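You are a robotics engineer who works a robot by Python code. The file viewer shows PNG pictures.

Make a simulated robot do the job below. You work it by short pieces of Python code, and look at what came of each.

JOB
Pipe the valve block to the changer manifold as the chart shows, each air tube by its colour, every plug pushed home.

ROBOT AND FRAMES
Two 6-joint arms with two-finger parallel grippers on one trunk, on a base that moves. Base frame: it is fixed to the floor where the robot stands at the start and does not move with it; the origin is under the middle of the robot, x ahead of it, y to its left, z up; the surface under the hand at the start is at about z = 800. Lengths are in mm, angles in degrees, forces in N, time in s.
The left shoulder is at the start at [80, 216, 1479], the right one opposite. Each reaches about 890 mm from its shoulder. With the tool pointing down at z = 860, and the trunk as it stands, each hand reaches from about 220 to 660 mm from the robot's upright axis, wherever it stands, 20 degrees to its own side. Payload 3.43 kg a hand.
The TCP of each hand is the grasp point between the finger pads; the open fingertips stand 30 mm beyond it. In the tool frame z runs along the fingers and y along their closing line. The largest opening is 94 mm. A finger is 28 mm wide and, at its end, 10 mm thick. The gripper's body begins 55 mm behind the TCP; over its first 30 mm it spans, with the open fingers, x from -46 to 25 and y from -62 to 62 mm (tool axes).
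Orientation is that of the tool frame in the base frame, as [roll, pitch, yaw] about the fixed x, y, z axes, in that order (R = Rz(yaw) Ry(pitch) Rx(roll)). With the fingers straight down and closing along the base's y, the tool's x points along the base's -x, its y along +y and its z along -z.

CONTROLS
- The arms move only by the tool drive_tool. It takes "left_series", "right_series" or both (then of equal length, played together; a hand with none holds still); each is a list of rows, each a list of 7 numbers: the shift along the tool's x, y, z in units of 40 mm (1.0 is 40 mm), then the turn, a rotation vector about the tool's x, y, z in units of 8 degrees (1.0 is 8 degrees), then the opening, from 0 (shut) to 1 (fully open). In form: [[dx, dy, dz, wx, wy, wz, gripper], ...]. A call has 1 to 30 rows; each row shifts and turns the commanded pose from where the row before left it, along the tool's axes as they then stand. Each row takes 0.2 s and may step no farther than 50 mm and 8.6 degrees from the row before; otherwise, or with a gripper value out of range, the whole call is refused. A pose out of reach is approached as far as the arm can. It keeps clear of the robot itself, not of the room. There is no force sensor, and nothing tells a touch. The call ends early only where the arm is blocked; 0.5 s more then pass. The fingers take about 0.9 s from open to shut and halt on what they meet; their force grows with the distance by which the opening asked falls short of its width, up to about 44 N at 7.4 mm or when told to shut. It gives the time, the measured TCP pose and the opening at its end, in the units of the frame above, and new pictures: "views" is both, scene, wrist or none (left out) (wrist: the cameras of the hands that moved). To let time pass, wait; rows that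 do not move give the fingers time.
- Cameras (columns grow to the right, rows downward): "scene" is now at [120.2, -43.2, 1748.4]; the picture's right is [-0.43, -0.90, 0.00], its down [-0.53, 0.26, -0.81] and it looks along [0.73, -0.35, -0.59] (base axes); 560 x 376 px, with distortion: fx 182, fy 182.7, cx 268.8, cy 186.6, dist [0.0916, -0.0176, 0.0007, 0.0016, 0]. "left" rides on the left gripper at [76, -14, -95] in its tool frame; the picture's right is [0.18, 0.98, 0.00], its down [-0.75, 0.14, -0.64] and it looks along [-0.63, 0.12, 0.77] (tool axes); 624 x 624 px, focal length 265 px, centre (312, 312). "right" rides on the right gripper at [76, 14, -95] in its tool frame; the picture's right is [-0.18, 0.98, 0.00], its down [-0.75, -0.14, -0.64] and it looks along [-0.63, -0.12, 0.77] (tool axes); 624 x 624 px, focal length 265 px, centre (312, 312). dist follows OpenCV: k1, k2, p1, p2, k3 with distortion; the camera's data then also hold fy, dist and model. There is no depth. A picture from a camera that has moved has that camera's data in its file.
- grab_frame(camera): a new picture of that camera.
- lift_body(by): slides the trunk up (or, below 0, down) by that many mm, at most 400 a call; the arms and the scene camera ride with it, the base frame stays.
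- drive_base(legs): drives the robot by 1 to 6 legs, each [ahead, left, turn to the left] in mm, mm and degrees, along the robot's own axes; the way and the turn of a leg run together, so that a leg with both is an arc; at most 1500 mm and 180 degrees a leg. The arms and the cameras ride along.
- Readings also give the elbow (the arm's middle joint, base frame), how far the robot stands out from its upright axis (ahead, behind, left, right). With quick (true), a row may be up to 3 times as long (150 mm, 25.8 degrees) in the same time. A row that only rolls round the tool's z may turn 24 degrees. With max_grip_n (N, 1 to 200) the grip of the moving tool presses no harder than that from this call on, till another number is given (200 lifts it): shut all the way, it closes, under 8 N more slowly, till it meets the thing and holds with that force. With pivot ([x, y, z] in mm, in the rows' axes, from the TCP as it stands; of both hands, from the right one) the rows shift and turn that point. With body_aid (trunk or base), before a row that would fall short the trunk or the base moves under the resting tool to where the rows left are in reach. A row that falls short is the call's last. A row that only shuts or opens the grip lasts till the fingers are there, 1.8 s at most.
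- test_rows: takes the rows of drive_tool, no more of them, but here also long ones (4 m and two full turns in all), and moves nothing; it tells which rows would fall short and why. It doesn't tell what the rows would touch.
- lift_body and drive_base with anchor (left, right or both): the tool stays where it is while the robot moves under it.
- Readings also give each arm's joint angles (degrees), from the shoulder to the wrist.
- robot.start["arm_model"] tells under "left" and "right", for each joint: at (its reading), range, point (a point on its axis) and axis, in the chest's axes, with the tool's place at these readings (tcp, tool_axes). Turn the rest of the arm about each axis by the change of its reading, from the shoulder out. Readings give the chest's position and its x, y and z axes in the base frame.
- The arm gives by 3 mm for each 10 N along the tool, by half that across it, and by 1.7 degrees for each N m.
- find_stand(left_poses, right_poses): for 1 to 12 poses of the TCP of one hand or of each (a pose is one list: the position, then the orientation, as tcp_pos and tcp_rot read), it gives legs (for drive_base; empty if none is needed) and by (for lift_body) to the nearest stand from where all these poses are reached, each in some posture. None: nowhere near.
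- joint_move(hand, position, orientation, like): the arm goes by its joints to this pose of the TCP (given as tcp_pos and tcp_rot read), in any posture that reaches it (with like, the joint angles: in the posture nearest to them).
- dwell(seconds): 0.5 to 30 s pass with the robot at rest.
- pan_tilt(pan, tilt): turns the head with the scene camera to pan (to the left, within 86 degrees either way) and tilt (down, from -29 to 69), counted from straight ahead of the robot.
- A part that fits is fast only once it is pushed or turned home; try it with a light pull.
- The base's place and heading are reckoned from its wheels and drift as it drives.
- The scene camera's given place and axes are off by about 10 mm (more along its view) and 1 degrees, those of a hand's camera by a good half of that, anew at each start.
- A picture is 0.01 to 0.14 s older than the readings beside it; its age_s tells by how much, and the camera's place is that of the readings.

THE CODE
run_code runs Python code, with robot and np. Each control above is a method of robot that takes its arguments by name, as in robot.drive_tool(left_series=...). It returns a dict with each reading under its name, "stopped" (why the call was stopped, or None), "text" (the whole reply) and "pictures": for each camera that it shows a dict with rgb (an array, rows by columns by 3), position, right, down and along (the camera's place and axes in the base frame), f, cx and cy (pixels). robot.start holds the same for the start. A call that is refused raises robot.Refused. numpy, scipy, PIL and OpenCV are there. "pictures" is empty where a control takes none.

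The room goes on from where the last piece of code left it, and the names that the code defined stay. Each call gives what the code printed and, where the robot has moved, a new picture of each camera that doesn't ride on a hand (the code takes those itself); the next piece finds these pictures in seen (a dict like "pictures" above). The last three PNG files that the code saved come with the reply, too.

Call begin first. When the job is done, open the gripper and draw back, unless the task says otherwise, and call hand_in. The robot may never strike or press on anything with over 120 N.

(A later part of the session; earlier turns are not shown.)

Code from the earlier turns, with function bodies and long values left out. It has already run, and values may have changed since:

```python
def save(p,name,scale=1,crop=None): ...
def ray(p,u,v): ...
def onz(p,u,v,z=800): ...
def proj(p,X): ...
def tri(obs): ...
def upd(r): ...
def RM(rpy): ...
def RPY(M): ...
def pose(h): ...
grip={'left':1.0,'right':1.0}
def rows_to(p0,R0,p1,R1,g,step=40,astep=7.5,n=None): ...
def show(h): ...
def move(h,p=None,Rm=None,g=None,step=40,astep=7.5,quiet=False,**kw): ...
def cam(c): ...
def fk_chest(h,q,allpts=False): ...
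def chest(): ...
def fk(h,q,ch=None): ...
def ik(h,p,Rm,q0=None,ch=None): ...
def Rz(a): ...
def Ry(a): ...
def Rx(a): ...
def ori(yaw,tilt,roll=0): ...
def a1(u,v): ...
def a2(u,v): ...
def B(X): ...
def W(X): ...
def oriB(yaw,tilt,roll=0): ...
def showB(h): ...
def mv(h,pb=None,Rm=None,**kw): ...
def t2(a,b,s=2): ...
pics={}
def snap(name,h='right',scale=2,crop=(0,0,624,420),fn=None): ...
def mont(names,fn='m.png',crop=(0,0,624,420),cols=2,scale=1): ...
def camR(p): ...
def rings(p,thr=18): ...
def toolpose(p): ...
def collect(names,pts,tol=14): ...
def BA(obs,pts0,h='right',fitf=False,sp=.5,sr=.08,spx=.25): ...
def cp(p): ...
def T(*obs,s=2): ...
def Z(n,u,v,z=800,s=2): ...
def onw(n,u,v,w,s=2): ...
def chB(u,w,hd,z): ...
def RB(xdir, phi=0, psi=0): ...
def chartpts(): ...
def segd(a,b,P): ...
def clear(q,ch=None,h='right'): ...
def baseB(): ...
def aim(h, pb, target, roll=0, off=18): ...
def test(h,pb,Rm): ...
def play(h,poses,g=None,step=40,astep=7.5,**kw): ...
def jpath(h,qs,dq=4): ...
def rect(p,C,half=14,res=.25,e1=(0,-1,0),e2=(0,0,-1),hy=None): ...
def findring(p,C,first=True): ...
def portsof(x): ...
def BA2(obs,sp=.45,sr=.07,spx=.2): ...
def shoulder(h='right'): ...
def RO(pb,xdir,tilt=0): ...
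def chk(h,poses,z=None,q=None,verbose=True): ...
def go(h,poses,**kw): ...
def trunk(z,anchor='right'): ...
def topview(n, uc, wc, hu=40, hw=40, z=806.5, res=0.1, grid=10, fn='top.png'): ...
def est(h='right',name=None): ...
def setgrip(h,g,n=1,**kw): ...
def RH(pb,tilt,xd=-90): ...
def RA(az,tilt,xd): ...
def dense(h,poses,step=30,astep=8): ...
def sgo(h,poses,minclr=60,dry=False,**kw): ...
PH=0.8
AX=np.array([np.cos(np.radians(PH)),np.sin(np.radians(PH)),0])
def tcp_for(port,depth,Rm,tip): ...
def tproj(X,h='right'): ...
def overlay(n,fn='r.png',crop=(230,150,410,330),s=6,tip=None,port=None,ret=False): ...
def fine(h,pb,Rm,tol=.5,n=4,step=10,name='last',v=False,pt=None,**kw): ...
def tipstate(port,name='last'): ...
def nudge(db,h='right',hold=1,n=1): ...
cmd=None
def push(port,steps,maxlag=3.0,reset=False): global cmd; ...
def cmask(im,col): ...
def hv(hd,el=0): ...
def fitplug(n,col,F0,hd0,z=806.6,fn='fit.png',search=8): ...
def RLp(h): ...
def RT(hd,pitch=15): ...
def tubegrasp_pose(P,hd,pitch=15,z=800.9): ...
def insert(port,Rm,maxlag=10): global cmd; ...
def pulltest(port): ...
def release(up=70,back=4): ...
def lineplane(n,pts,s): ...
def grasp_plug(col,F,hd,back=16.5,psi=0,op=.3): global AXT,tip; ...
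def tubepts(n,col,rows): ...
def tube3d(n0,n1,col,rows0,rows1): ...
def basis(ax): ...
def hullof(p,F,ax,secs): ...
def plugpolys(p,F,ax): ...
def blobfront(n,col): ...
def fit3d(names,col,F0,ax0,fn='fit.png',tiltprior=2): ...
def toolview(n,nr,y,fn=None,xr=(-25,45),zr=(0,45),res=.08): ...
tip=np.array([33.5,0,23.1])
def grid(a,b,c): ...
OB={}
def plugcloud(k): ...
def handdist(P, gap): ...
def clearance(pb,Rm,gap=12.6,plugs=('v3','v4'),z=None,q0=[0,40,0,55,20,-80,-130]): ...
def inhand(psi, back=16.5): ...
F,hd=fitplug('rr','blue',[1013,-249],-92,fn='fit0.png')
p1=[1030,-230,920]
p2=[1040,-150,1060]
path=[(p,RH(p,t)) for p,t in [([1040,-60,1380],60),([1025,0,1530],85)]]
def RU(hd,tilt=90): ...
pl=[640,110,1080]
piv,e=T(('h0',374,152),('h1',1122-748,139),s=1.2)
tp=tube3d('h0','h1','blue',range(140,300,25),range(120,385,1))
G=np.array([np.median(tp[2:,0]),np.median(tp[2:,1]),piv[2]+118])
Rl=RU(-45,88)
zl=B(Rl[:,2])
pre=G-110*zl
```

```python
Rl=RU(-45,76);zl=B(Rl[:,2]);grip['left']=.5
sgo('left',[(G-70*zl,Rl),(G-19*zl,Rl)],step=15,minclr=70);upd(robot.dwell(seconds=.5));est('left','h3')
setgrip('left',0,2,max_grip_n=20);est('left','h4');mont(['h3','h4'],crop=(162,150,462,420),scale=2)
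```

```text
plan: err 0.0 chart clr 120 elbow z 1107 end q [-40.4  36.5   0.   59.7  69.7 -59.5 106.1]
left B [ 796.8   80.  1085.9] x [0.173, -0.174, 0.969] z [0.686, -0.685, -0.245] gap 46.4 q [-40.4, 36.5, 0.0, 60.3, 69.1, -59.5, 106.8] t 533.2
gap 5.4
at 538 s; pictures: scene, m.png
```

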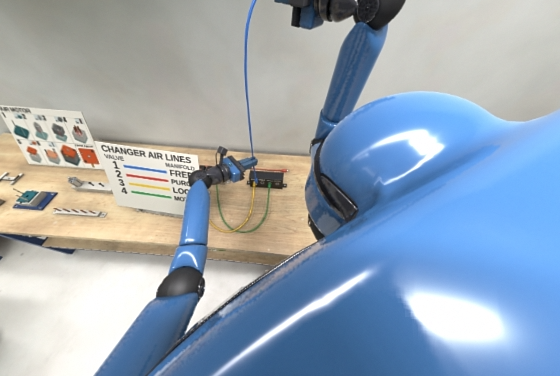

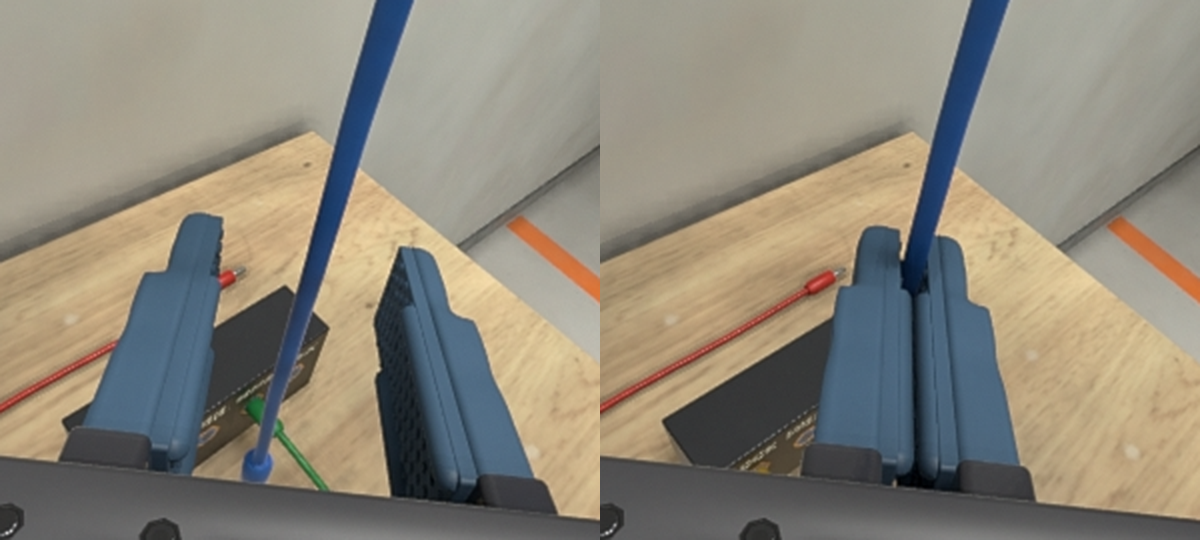

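```python
def both(wps,step=22,astep=6,minclr=60):
    for h,i in(('left',0),('right',1)): sgo(h,[w[i] for w in wps],dry=True,minclr=minclr)
    cur={h:pose(h) for h in('left','right')};rows={'left':[],'right':[]}
    for w in wps:
        tg={'left':(W(w[0][0]),w[0][1]),'right':(W(w[1][0]),w[1][1])}
        n=max(len(rows_to(*cur[h],*tg[h],0,step,astep)) for h in cur)
        for h in cur: rows[h]+=rows_to(*cur[h],*tg[h],grip[h],n=n)
        cur=tg
    for i in range(0,len(rows['left']),30):
        r=upd(robot.drive_tool(left_series=rows['left'][i:i+30],right_series=rows['right'][i:i+30],views='none'))
        bad=[l for l in r['text'].split('\n') if 'reach' in l or 'block' in l or 'short' in l]
        for l in bad: print('!!',l)
        if bad or r.get('stopped'): break
    showB('left');showB('right')
wps=[(([720,120,1080],RU(-45,45)),([915,-130,1370],RA(15,68,-70))),
     (([660,130,1020],RU(-50,10)),([870,-240,1170],RA(-10,45,-80))),
     (([645,125,970],RT(95,10)),([810,-270,1000],RA(-18,18,-80)))]
both(wps);save(cam('scene'),'s.png',7,(170,130,320,270));snap('ll','left',scale=1.5)
```

```text
plan: err 0.0 chart clr 140 elbow z 1120 end q [ -53.8   33.4    0.    72.   -10.3 -106.4   94.3]
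plan: err 0.0 chart clr 477 elbow z 1043 end q [  68.5    0.7    0.   124.3   -0.4 -106.9 -116.9]
left B [643.9 124.8 969.3] x [0.084, -0.982, -0.17] z [-0.015, 0.17, -0.985] gap 5.4 q [-53.7, 33.3, 0.0, 72.1, -10.2, -106.3, 94.2] t 544.3
right B [ 810.5 -269.3  999.6] x [0.153, -0.978, 0.141] z [0.29, -0.092, -0.953] gap 12.3 q [68.2, 0.8, 0.0, 124.3, -0.4, -107.3, -116.7] t 544.3
at 545 s; pictures: scene, s.png, ll.png
```

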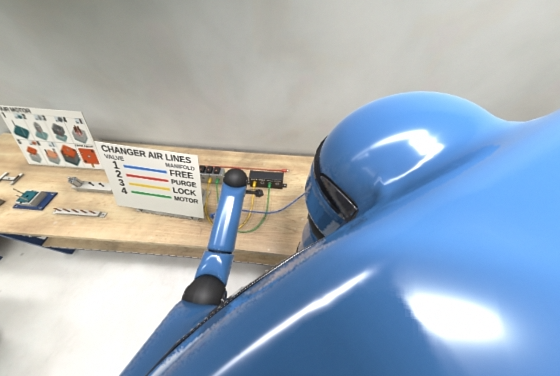

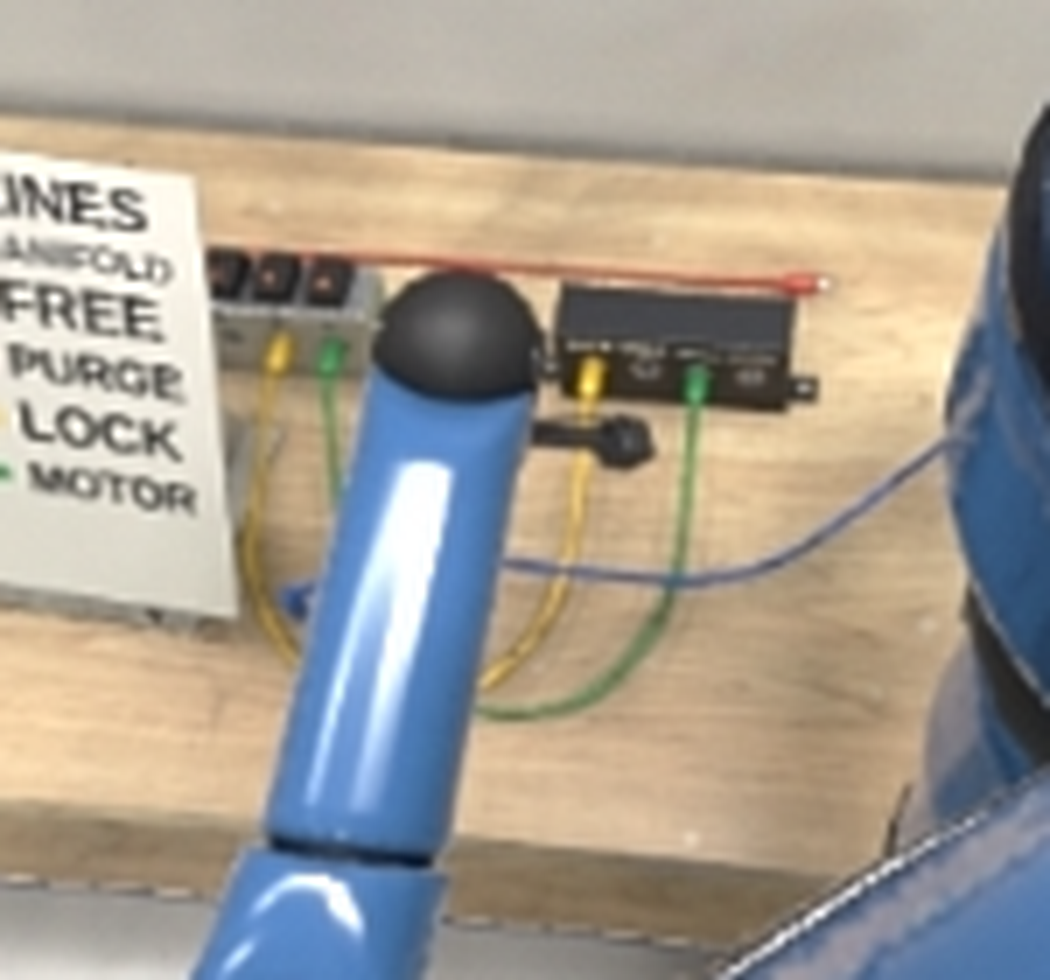

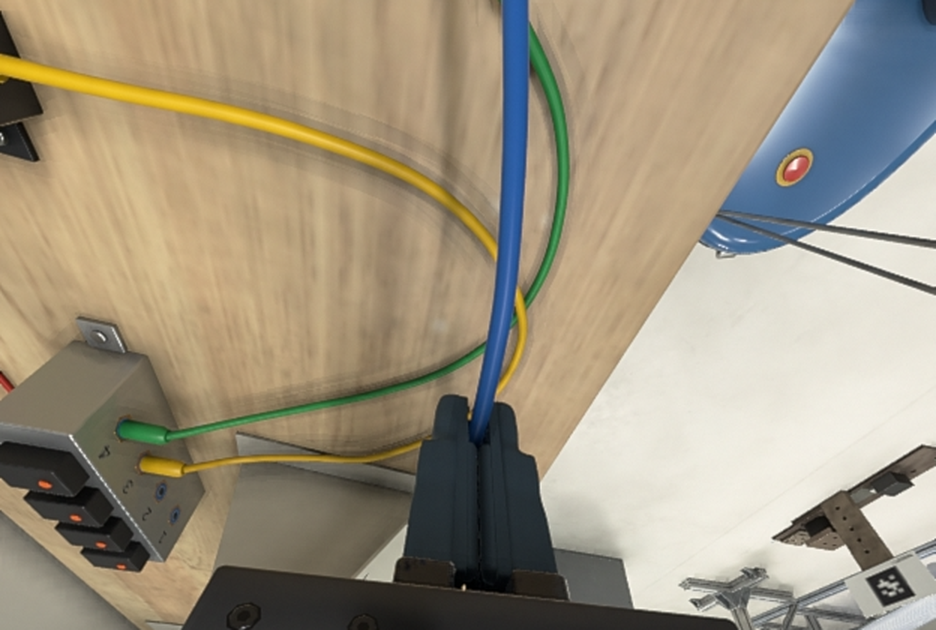

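```python
Rm=RB(PH);pp=tcp_for('free',-16,Rm,tip);print(pp)
wps=[(([600,160,960],RT(80,12)),([810,-120,960],RA(5,8,-55))),
     (([550,200,950],RT(55,15)),(pp+[-10,0,60],RB(-5)))]
both(wps)
sgo('right',[(pp,Rm)],step=12)
est('right','last');overlay('last',tip=tip,port='free',s=3,crop=(160,110,460,410));snap('ll','left',scale=1.5);save(cam('scene'),'s.png',7,(170,130,320,270))
```

```text
[819.2  48.4 874.7]
plan: err 0.0 chart clr 173 elbow z 1059 end q [ -45.3   12.3    0.   100.5  -11.4 -102.5   45.1]
plan: err 0.0 chart clr 232 elbow z 1043 end q [  22.5   12.2    0.    99.    -0.  -111.2 -145.8]
left B [551.  199.8 950.6] x [-0.551, -0.793, -0.261] z [0.15, 0.213, -0.965] gap 5.4 q [-45.3, 12.2, 0.0, 100.6, -11.6, -102.6, 45.2] t 549.1
right B [806.6  49.7 933.2] x [0.996, -0.089, 0.002] z [0.002, 0.002, -1.0] gap 12.3 q [22.2, 11.9, 0.0, 99.4, 0.1, -111.1, -145.4] t 549.1
plan: err 0.0 chart clr 232 elbow z 1058 end q [  23.2   12.     0.    88.4    0.  -100.4 -152.3]
right B [821.8  48.7 876.8] x [1.0, 0.012, -0.002] z [-0.002, -0.002, -1.0] gap 12.3 q [23.1, 12.6, 0.0, 88.1, 0.0, -100.9, -152.1] t 550.8
at 551 s; pictures: scene, r.png, ll.png, s.png
```

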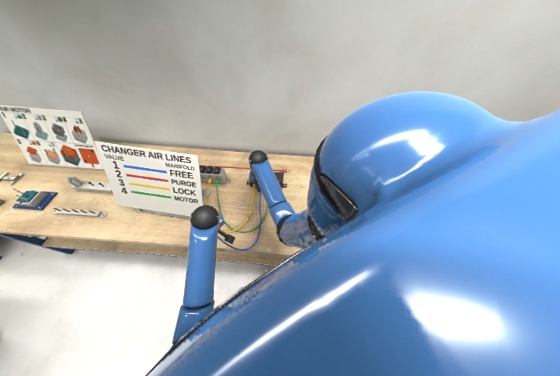

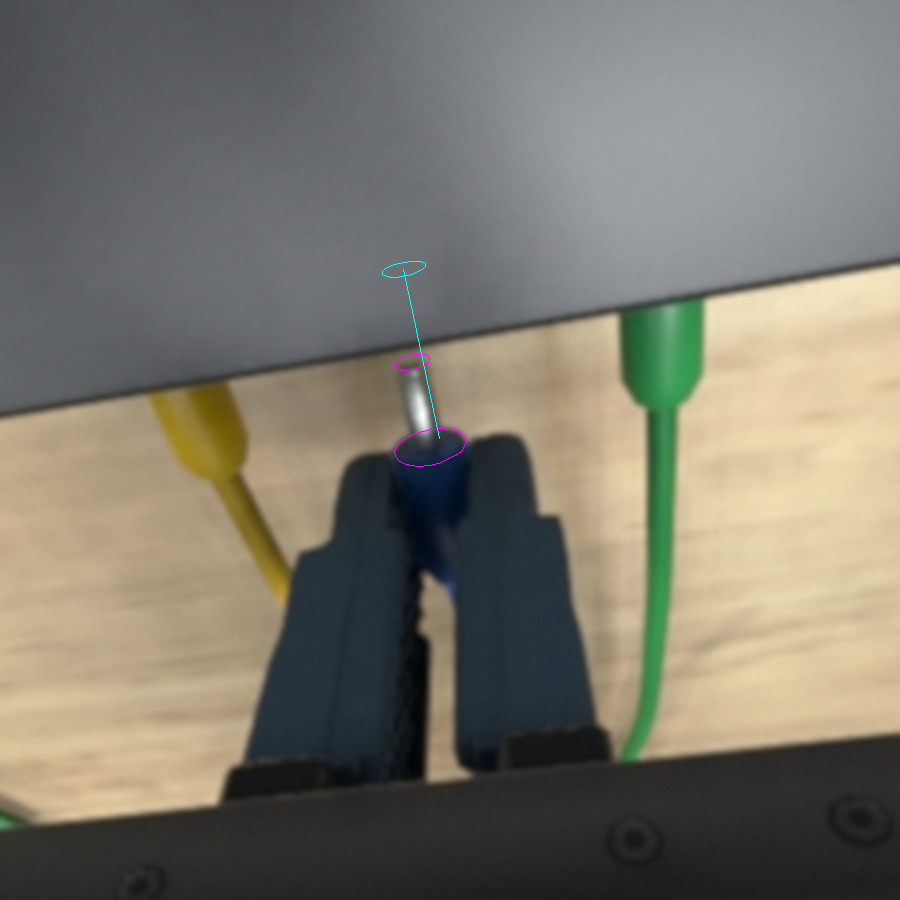

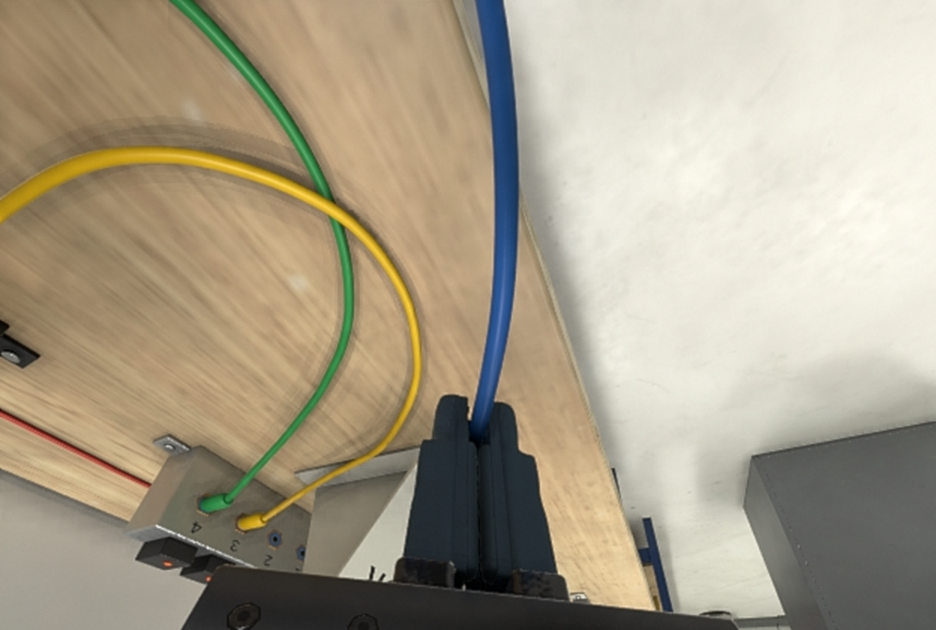

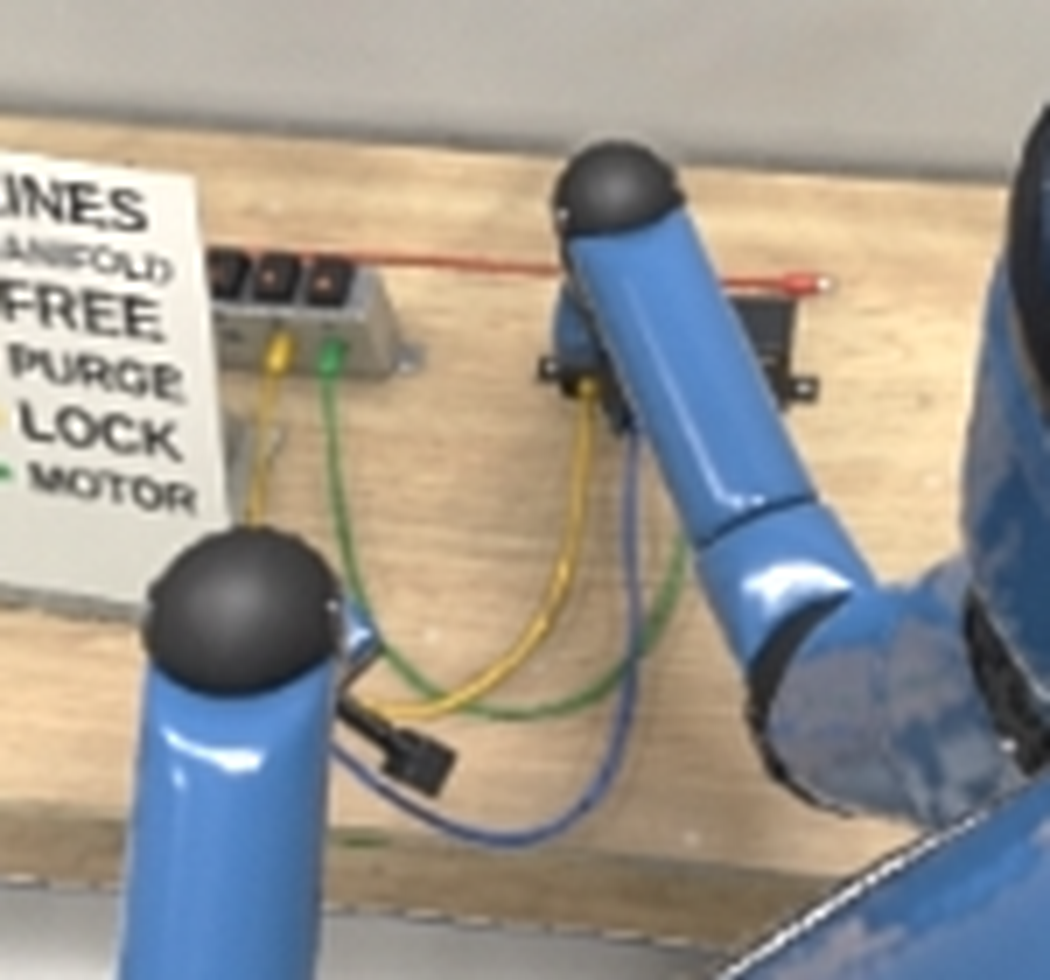

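```python
tip=np.array([31.7,0,25.1])
ok=insert('free',Rm)
if ok: push('free',[1.5],maxlag=11)
```

```text
fine [831.6  47.1 874.4] err [-0.1  1.6  0.3] 0.22 gap 12.3
cmd -2.0 tip [-1.8 -0.5 -0.9] ang [-0.1 -0. ] lag -0.1 gap 12.3
cmd 0.0 tip [ 0.1 -0.7  0.2] ang [-0.1 -0.2] lag -0.0 gap 12.3
cmd 2.0 tip [ 0.8  0.  -1.3] ang [ 0.2 -0.4] lag 1.3 gap 12.3
cmd 4.0 tip [ 2.7 -0.5 -0.9] ang [ 0.3 -0.2] lag 1.4 gap 12.3
cmd 6.0 tip [ 4.4  0.4 -0.9] ang [ 0.3 -0.2] lag 1.6 gap 12.3
cmd 8.0 tip [ 4.9  0.7 -0.8] ang [ 0.3 -0.3] lag 3.2 gap 12.3
cmd 10.0 tip [ 8.7  0.6 -1.6] ang [ 0.1 -0.2] lag 1.4 gap 12.3
cmd 12.0 tip [ 8.7  0.1 -0.3] ang [ 0.4 -0.4] lag 3.3 gap 12.3
cmd 14.0 tip [ 9.7  0.7 -0.7] ang [ 0.4 -0.5] lag 4.4 gap 12.3
cmd 16.0 tip [10.9  0.4 -0.6] ang [ 0.4 -0.7] lag 5.1 gap 12.3
cmd 18.0 tip [11.2  0.4 -1. ] ang [ 0.3 -0.8] lag 6.9 gap 12.3
cmd 19.5 tip [14.6  0.3 -0.7] ang [ 0.4 -0.5] lag 5.0 gap 12.3
cmd 21.5 tip [14.9 -0.  -0.8] ang [ 0.3 -0.8] lag 6.7 gap 12.3
cmd 23.0 tip [14.8  0.  -0.8] ang [ 0.2 -0.9] lag 8.2 gap 12.3
home
cmd 24.5 tip [14.7  0.1 -0.8] ang [ 0.3 -0.9] lag 9.8 gap 12.3
at 564 s; pictures: scene
```

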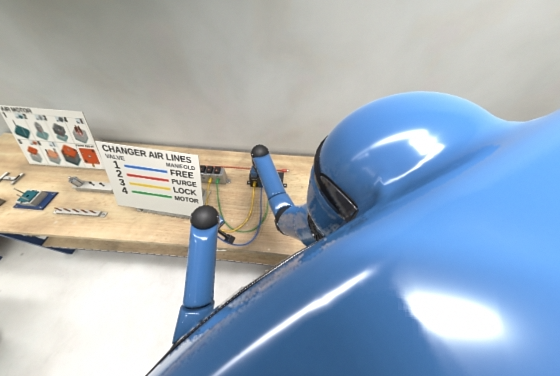

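```python
d=pulltest('free');assert d>-1.8
def repush(port,shift=4):
    global tip,cmd
    x0=np.mean([tipstate(port)[0][0]]);setgrip('right',.22,2);nudge(-shift*AX);setgrip('right',0,2);upd(robot.dwell(seconds=.5))
    x1=tipstate(port)[0][0];tip=tip+np.array([x0-x1,0,0]);print('tip now',tip);cmd=x0
    push(port,[2.5,2.5,2,1.5,1],maxlag=10)
    x=tipstate(port)[0][0];lag=cmd-x;push(port,[-lag/3]*3,maxlag=12)
repush('free')
```

```text
cmd 22.1 tip [15.1  0.  -0.9] ang [ 0.2 -0.8] lag 7.0 gap 12.3
cmd 19.6 tip [15.  -0.2 -0.8] ang [ 0.2 -0.6] lag 4.5 gap 12.3
cmd 17.1 tip [14.9 -0.  -0.7] ang [ 0.2 -0.4] lag 2.2 gap 12.3
cmd 14.6 tip [15.1 -0.1 -0.3] ang [ 0.1 -0.1] lag -0.5 gap 12.3
cmd 12.1 tip [14.5  1.  -0.7] ang [0.2 0.3] lag -2.4 gap 12.3
moved on pull -0.2
cmd 14.3 tip [14.7  0.1 -0.9] ang [0.2 0.1] lag -0.4 gap 12.3
gap 20.1
gap 12.1
tip now [36.8  0.  25.1]
cmd 17.2 tip [15.  -0.4 -1.3] ang [ 0.3 -0.2] lag 2.2 gap 12.1
cmd 19.7 tip [14.8 -0.1 -1. ] ang [ 0.3 -0.4] lag 4.9 gap 12.1
cmd 21.7 tip [14.7  0.6 -1.4] ang [ 0.4 -0.7] lag 7.0 gap 12.1
cmd 23.2 tip [15.8  0.3 -1. ] ang [ 0.4 -0.9] lag 7.4 gap 12.1
cmd 24.2 tip [15.7  0.3 -1. ] ang [ 0.4 -1. ] lag 8.4 gap 12.1
cmd 21.4 tip [15.7  0.4 -1. ] ang [ 0.4 -0.8] lag 5.7 gap 12.1
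cmd 18.6 tip [15.7 -0.5 -0.8] ang [ 0.3 -0.5] lag 2.9 gap 12.1
cmd 15.7 tip [15.1  0.3 -0.8] ang [ 0.3 -0.2] lag 0.6 gap 12.1
at 578 s; pictures: scene
```

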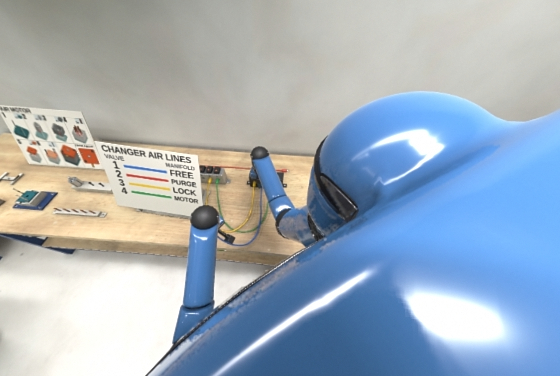

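```python
release(up=80)
grip['right']=.9
pr=[810,-10,965]
sgo('right',[([830,10,1000],RO([830,10,1000],-50,12)),(pr,aim('right',pr,[790,170,840],off=15))])
sgo('left',[([630,185,930],RT(25)),([705,175,905],RT(-2))],minclr=55,step=15,astep=5)
upd(robot.dwell(seconds=1));snap('rr')
```

```text
gap 23.5
plan: err 0.0 chart clr 244 elbow z 1045 end q [  54.6    2.8    0.   100.8   56.  -101.   -81. ]
right B [811.1 -10.9 965.2] x [0.01, -0.573, -0.819] z [-0.009, 0.819, -0.574] gap 84.8 q [54.9, 2.8, 0.0, 100.9, 56.3, -100.9, -81.1] t 584.2
plan: err 0.0 chart clr 105 elbow z 1062 end q [-44.6  34.4   0.   58.    2.4 -77.6  -9.3]
left B [705.9 176.3 905.6] x [-0.966, 0.035, -0.257] z [0.257, -0.004, -0.966] gap 5.4 q [-44.6, 34.4, 0.0, 58.2, 2.2, -77.9, -9.2] t 587.4
at 590 s; pictures: scene, rr.png
```

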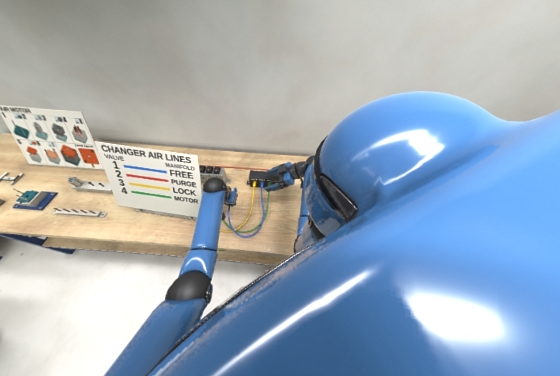

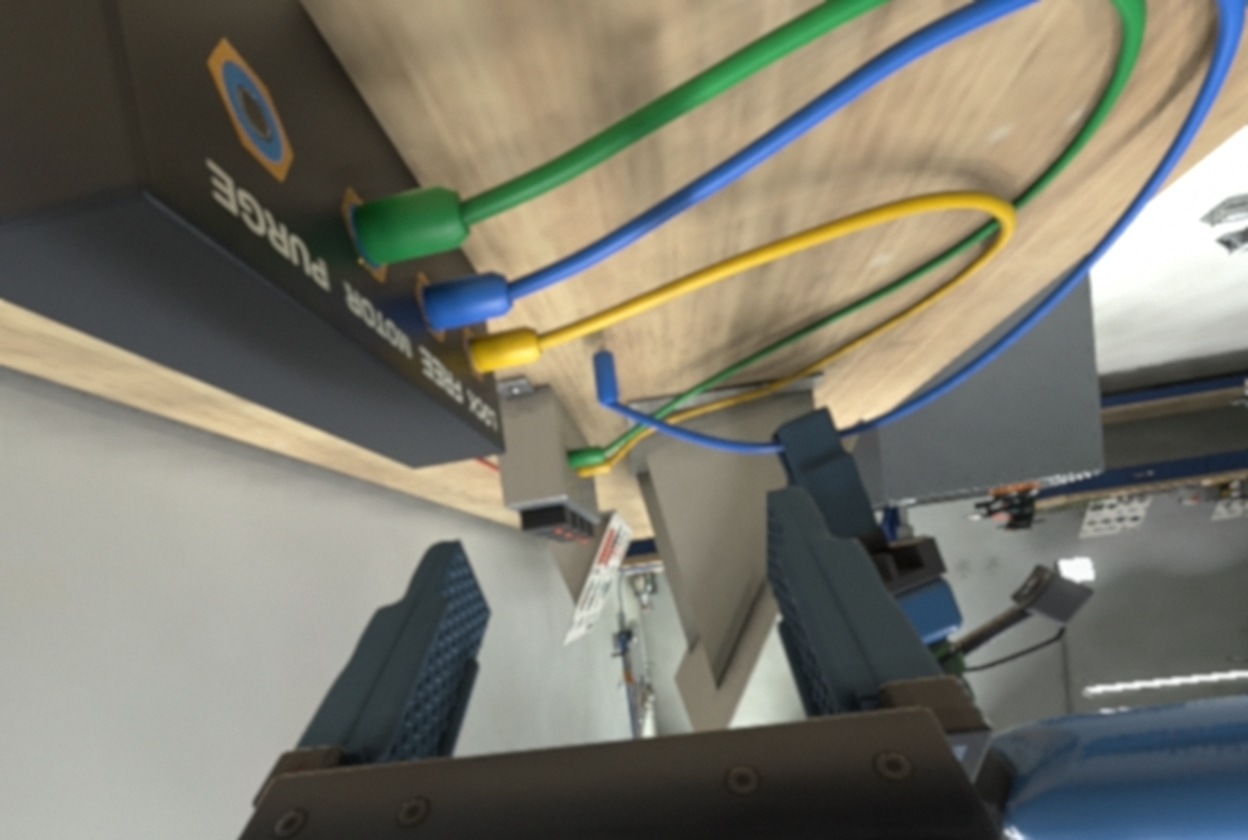

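```python
sgo('left',[([695,177,890],RT(-3)),([672,182,868],RT(-8)),([650,190,842],RT(-10))],minclr=55,step=6,astep=3)
est('right','rr'); save(pics['rr'],'rr.png',2,(0,0,624,624))
```

```text
plan: err 0.0 chart clr 90 elbow z 1093 end q [-41.4  25.3   0.   61.8   5.4 -73.1 -21.3]
left B [650.4 188.9 841.9] x [-0.949, 0.178, -0.262] z [0.257, -0.053, -0.965] gap 5.4 q [-41.4, 25.5, 0.0, 61.7, 5.8, -73.2, -21.9] t 593.1
at 594 s; pictures: scene, rr.png
```

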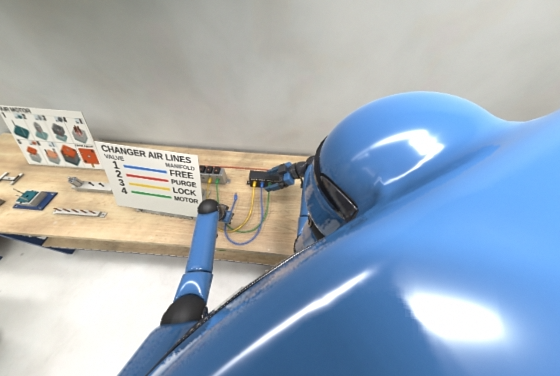

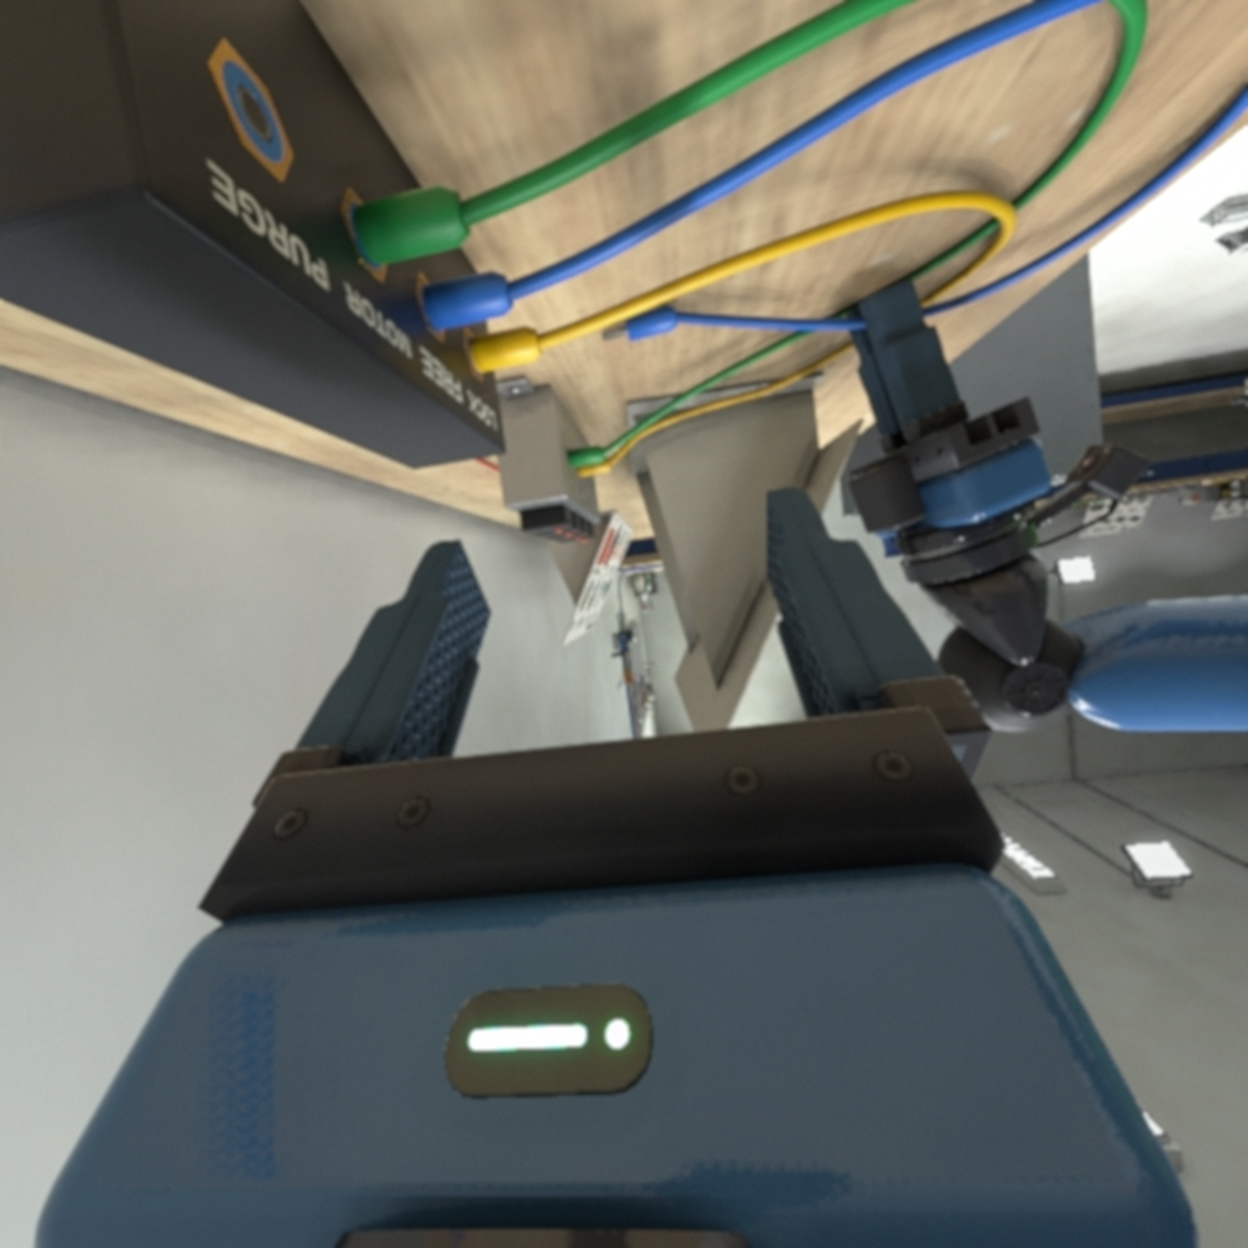

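```python
F,hd=fitplug('rr','blue',[800,175],0,search=16)
print(list(OB))
```

```text
plug blue front [800.1 192.8] heading 19.0
['cheek', 'board', 'block', 'sol']
at 594 s; pictures: fit.png
```

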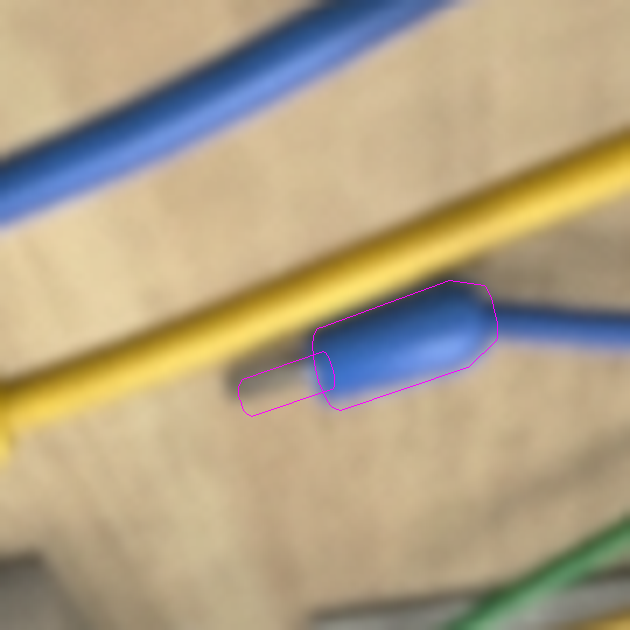

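```python
grip['right']=.33
pg=F-17*hv(hd);pg[2]=890
sgo('right',[([820,60,980],RO([820,60,980],-70,10)),([800,140,940],RB(-20)),(pg,RB(hd))],minclr=50)
est('right','rr');F,hd=fitplug('rr','blue',F,hd,search=8); save(pics['rr'],'rr.png',2,(0,0,624,420))
```

```text
plan: err 0.0 chart clr 93 elbow z 1045 end q [   6.5   21.6    0.    77.5    0.   -99.1 -153.7]
right B [783.2 186.7 888.3] x [0.946, 0.324, -0.002] z [-0.001, -0.002, -1.0] gap 30.4 q [6.6, 21.4, 0.0, 77.7, 0.0, -99.2, -153.9] t 598.4
plug blue front [800.5 185.4] heading 9.7
at 599 s; pictures: scene, fit.png, rr.png
```

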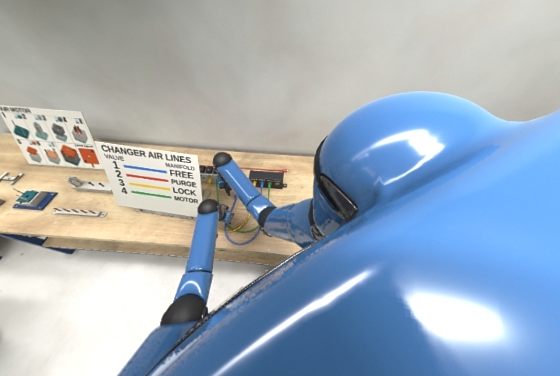

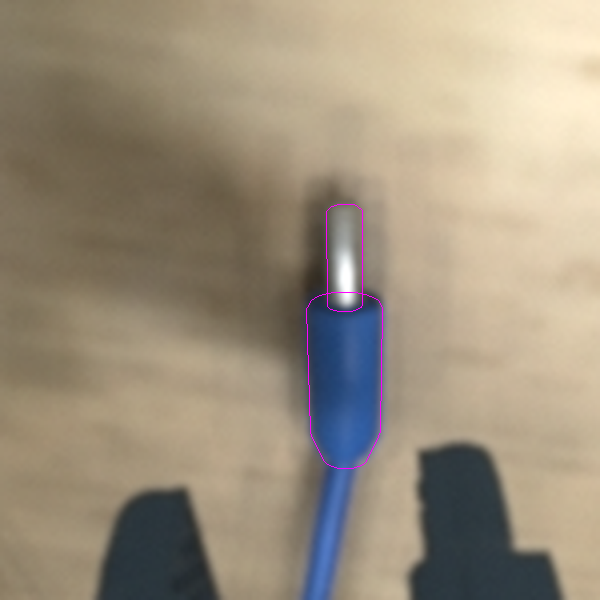

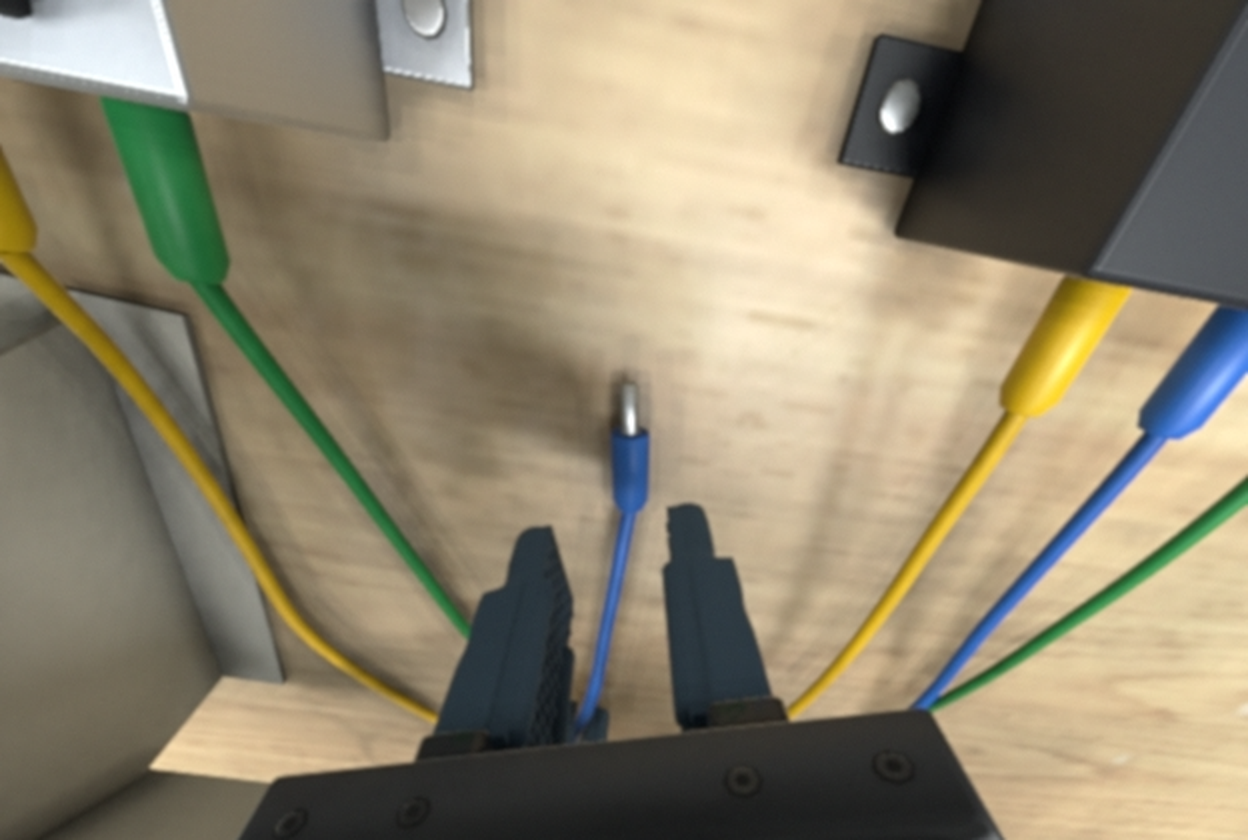

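```python
grasp_plug('blue',F,hd,back=17)
overlay('g2',tip=tip,s=5)
```

```text
fine [783.6 182.5 842.2] err [ 0.1  0.1 -0.6] 0.28 gap 28.5
fine [785.2 183.7 832.1] err [-1.4 -1.1 -0.5] 0.25 gap 28.5
plug blue front [802.4 185.2] heading 9.3
gap 12.4
tip in tool [33.2  1.6 25.6] [33.   1.6 25.2] [1.0, 0.006, 0.002]
at 603 s; pictures: scene, fit.png, r.png
```

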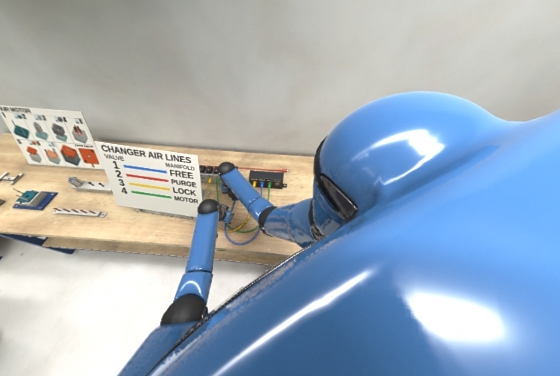

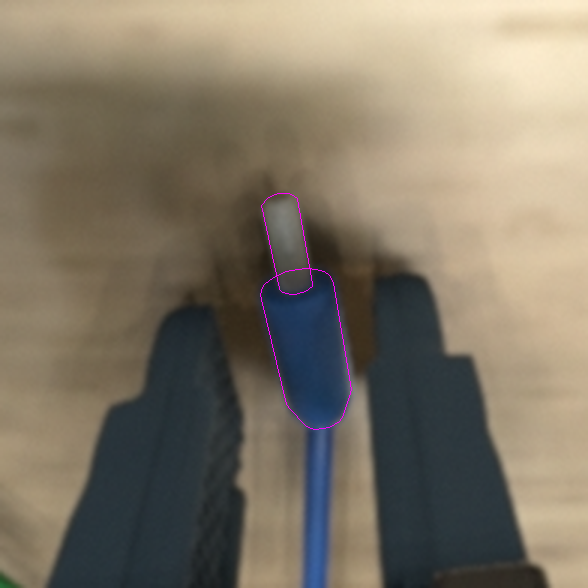

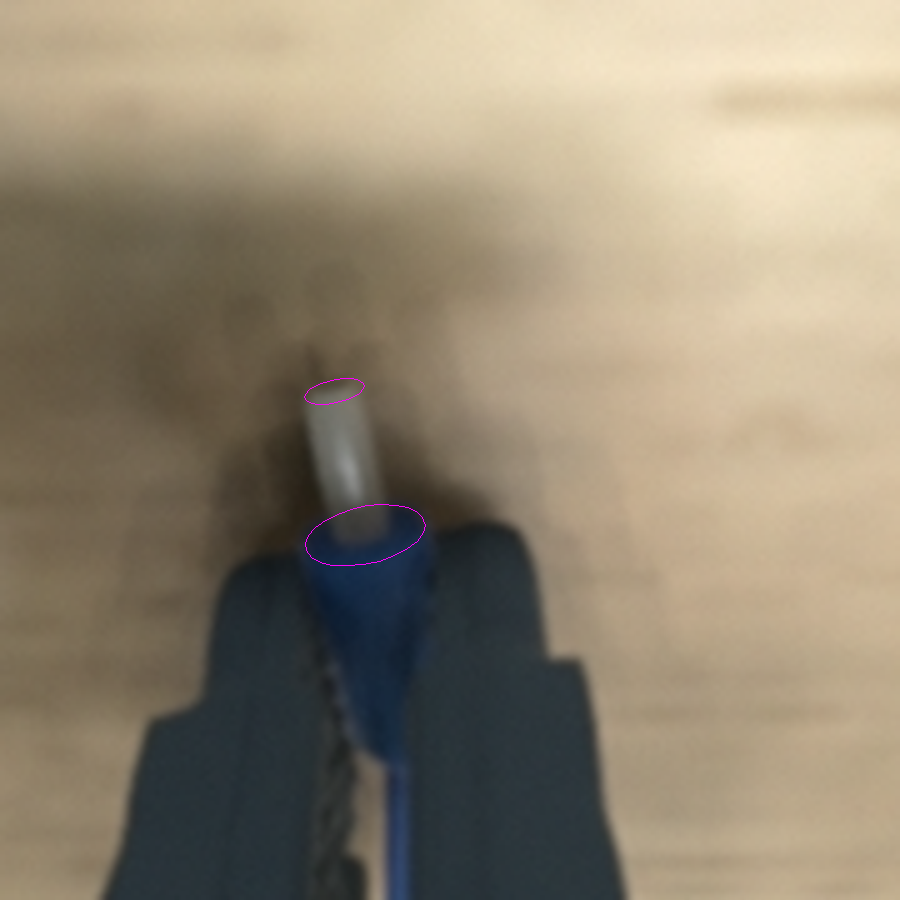

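```python
setgrip('left',.3,2,max_grip_n=200)
sgo('left',[([640,191,880],RT(-10,15)),([620,200,920],RT(-5,25))],minclr=50)
print('tip',tip)
for phi in (30,36,42,45,48):
  for dep in (-3,4,8,12,16):
    Rm=RB(PH,phi);print(phi,dep,clearance(tcp_for('v1',dep,Rm,tip),Rm,12.4,z=1310))
for k,X in OB.items(): print(k,X.min(0),X.max(0),len(X))
```

```text
gap 28.5
plan: err 0.0 chart clr 94 elbow z 1063 end q [-38.8  14.4   0.   90.    7.6 -80.6 -17.6]
left B [619.8 201.  920.1] x [-0.904, 0.071, -0.421] z [0.42, -0.035, -0.907] gap 28.5 q [-38.7, 14.4, 0.0, 90.0, 7.5, -80.7, -17.3] t 605.1
tip [33.2  0.  25.4]
30 -3 {'cheek': 'back 0.0', 'board': 'ball 25.1', 'block': 'rail 18.4', 'sol': 'blue 20.6', 'plugs': 'rail 36.9', 'forearm': 6, 'ik': 0.0, 'j': [49.0, -70.0, -135.0]}
30 4 {'cheek': 'back 0.0', 'board': 'ball 31.1', 'block': 'rail 12.8', 'sol': 'blue 14.5', 'plugs': 'rail 36.9', 'forearm': 10, 'ik': 0.0, 'j': [46.0, -69.0, -136.0]}
30 8 {'cheek': 'back 3.2', 'board': 'ball 34.6', 'block': 'rail 10.4', 'sol': 'rail 10.9', 'plugs': 'rail 36.9', 'forearm': 12, 'ik': 0.0, 'j': [45.0, -69.0, -136.0]}
30 12 {'cheek': 'back 7.1', 'board': 'ball 38.1', 'block': 'fing 8.0', 'sol': 'rail 6.9', 'plugs': 'rail 36.8', 'forearm': 14, 'ik': 0.0, 'j': [43.0, -68.0, -137.0]}
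30 16 {'cheek': 'back 11.0', 'board': 'ball 41.6', 'block': 'fing 4.0', 'sol': 'rail 2.9', 'plugs': 'rail 36.8', 'forearm': 16, 'ik': 0.0, 'j': [42.0, -68.0, -137.0]}
36 -3 {'cheek': 'back 0.0', 'board': 'ball 32.7', 'block': 'rail 15.9', 'sol': 'blue 19.0', 'plugs': 'rail 28.6', 'forearm': 23, 'ik': 0.0, 'j': [53.0, -67.0, -137.0]}
36 4 {'cheek': 'back 0.0', 'board': 'ball 38.7', 'block': 'rail 9.0', 'sol': 'blue 12.1', 'plugs': 'rail 28.6', 'forearm': 27, 'ik': 0.0, 'j': [51.0, -66.0, -138.0]}
36 8 {'cheek': 'back 3.2', 'board': 'ball 42.2', 'block': 'rail 5.0', 'sol': 'blue 8.2', 'plugs': 'rail 28.6', 'forearm': 29, 'ik': 0.0, 'j': [49.0, -66.0, -139.0]}
36 12 {'cheek': 'back 7.2', 'board': 'ball 45.7', 'block': 'rail 1.0', 'sol': 'blue 4.6', 'plugs': 'rail 28.6', 'forearm': 31, 'ik': 0.0, 'j': [48.0, -66.0, -139.0]}
36 16 {'cheek': 'back 11.1', 'board': 'ball 49.1', 'block': 'rail 0.4', 'sol': 'blue 2.6', 'plugs': 'rail 28.6', 'forearm': 34, 'ik': 0.0, 'j': [47.0, -65.0, -140.0]}
42 -3 {'cheek': 'back 2.1', 'board': 'ball 44.1', 'block': 'blue 14.4', 'sol': 'cam 16.5', 'plugs': 'rail 20.7', 'forearm': 40, 'ik': 0.0, 'j': [56.0, -63.0, -141.0]}
42 4 {'cheek': 'back 2.1', 'board': 'ball 49.9', 'block': 'blue 8.7', 'sol': 'blue 11.8', 'plugs': 'rail 20.7', 'forearm': 44, 'ik': 0.0, 'j': [54.0, -63.0, -142.0]}
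42 8 {'cheek': 'back 3.9', 'board': 'ball 53.2', 'block': 'rail 4.9', 'sol': 'blue 7.8', 'plugs': 'rail 20.6', 'forearm': 46, 'ik': 0.0, 'j': [52.0, -63.0, -142.0]}
42 12 {'cheek': 'back 7.5', 'board': 'ball 56.5', 'block': 'rail 0.9', 'sol': 'blue 3.8', 'plugs': 'rail 20.6', 'forearm': 48, 'ik': 0.0, 'j': [51.0, -62.0, -143.0]}
42 16 {'cheek': 'back 11.4', 'board': 'ball 59.8', 'block': 'rail 0.0', 'sol': 'blue 0.0', 'plugs': 'rail 20.6', 'forearm': 51, 'ik': 0.0, 'j': [50.0, -62.0, -144.0]}
45 -3 {'cheek': 'back 6.4', 'board': 'ball 51.1', 'block': 'blue 12.9', 'sol': 'cam 10.9', 'plugs': 'rail 17.0', 'forearm': 48, 'ik': 0.0, 'j': [56.0, -62.0, -143.0]}
45 4 {'cheek': 'back 6.4', 'board': 'ball 56.7', 'block': 'blue 6.0', 'sol': 'blue 11.8', 'plugs': 'rail 17.0', 'forearm': 52, 'ik': 0.0, 'j': [54.0, -61.0, -144.0]}
45 8 {'cheek': 'back 6.9', 'board': 'ball 59.9', 'block': 'blue 2.1', 'sol': 'blue 7.8', 'plugs': 'rail 16.9', 'forearm': 55, 'ik': 0.0, 'j': [53.0, -61.0, -145.0]}
45 12 {'cheek': 'back 9.3', 'board': 'ball 63.1', 'block': 'blue 0.8', 'sol': 'blue 3.8', 'plugs': 'rail 16.9', 'forearm': 57, 'ik': 0.0, 'j': [52.0, -61.0, -145.0]}
45 16 {'cheek': 'back 12.4', 'board': 'ball 66.4', 'block': 'rail 0.0', 'sol': 'blue 0.0', 'plugs': 'rail 16.9', 'forearm': 59, 'ik': 0.0, 'j': [51.0, -60.0, -146.0]}
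48 -3 {'cheek': 'fing 9.6', 'board': 'ball 58.5', 'block': 'blue 12.9', 'sol': 'cam 5.3', 'plugs': 'rail 13.6', 'forearm': 56, 'ik': 0.0, 'j': [57.0, -60.0, -145.0]}
48 4 {'cheek': 'back 10.5', 'board': 'ball 64.0', 'block': 'blue 5.9', 'sol': 'cam 8.1', 'plugs': 'rail 13.6', 'forearm': 61, 'ik': 0.0, 'j': [55.0, -59.0, -146.0]}
48 8 {'cheek': 'back 10.8', 'board': 'ball 67.1', 'block': 'blue 1.9', 'sol': 'blue 7.7', 'plugs': 'rail 13.5', 'forearm': 63, 'ik': 0.0, 'j': [54.0, -59.0, -147.0]}
48 12 {'cheek': 'back 12.2', 'board': 'ball 70.3', 'block': 'blue 0.0', 'sol': 'blue 3.7', 'plugs': 'rail 13.5', 'forearm': 65, 'ik': 0.0, 'j': [52.0, -59.0, -148.0]}
48 16 {'cheek': 'back 14.6', 'board': 'ball 73.5', 'block': 'rail 0.0', 'sol': 'blue 0.0', 'plugs': 'rail 13.5', 'forearm': 67, 'ik': 0.0, 'j': [51.0, -58.0, -148.0]}
cheek [733.2 358.5 805. ] [ 812.  364. 1065.] 1572
board [637. 279. 853.] [ 795.8  482.  1116. ] 4000
block [864.2 260.  860. ] [914.3 438.  884. ] 3420
sol [870.6 276.2 884. ] [912.  424.3 906. ] 1956
at 605 s; pictures: scene
```

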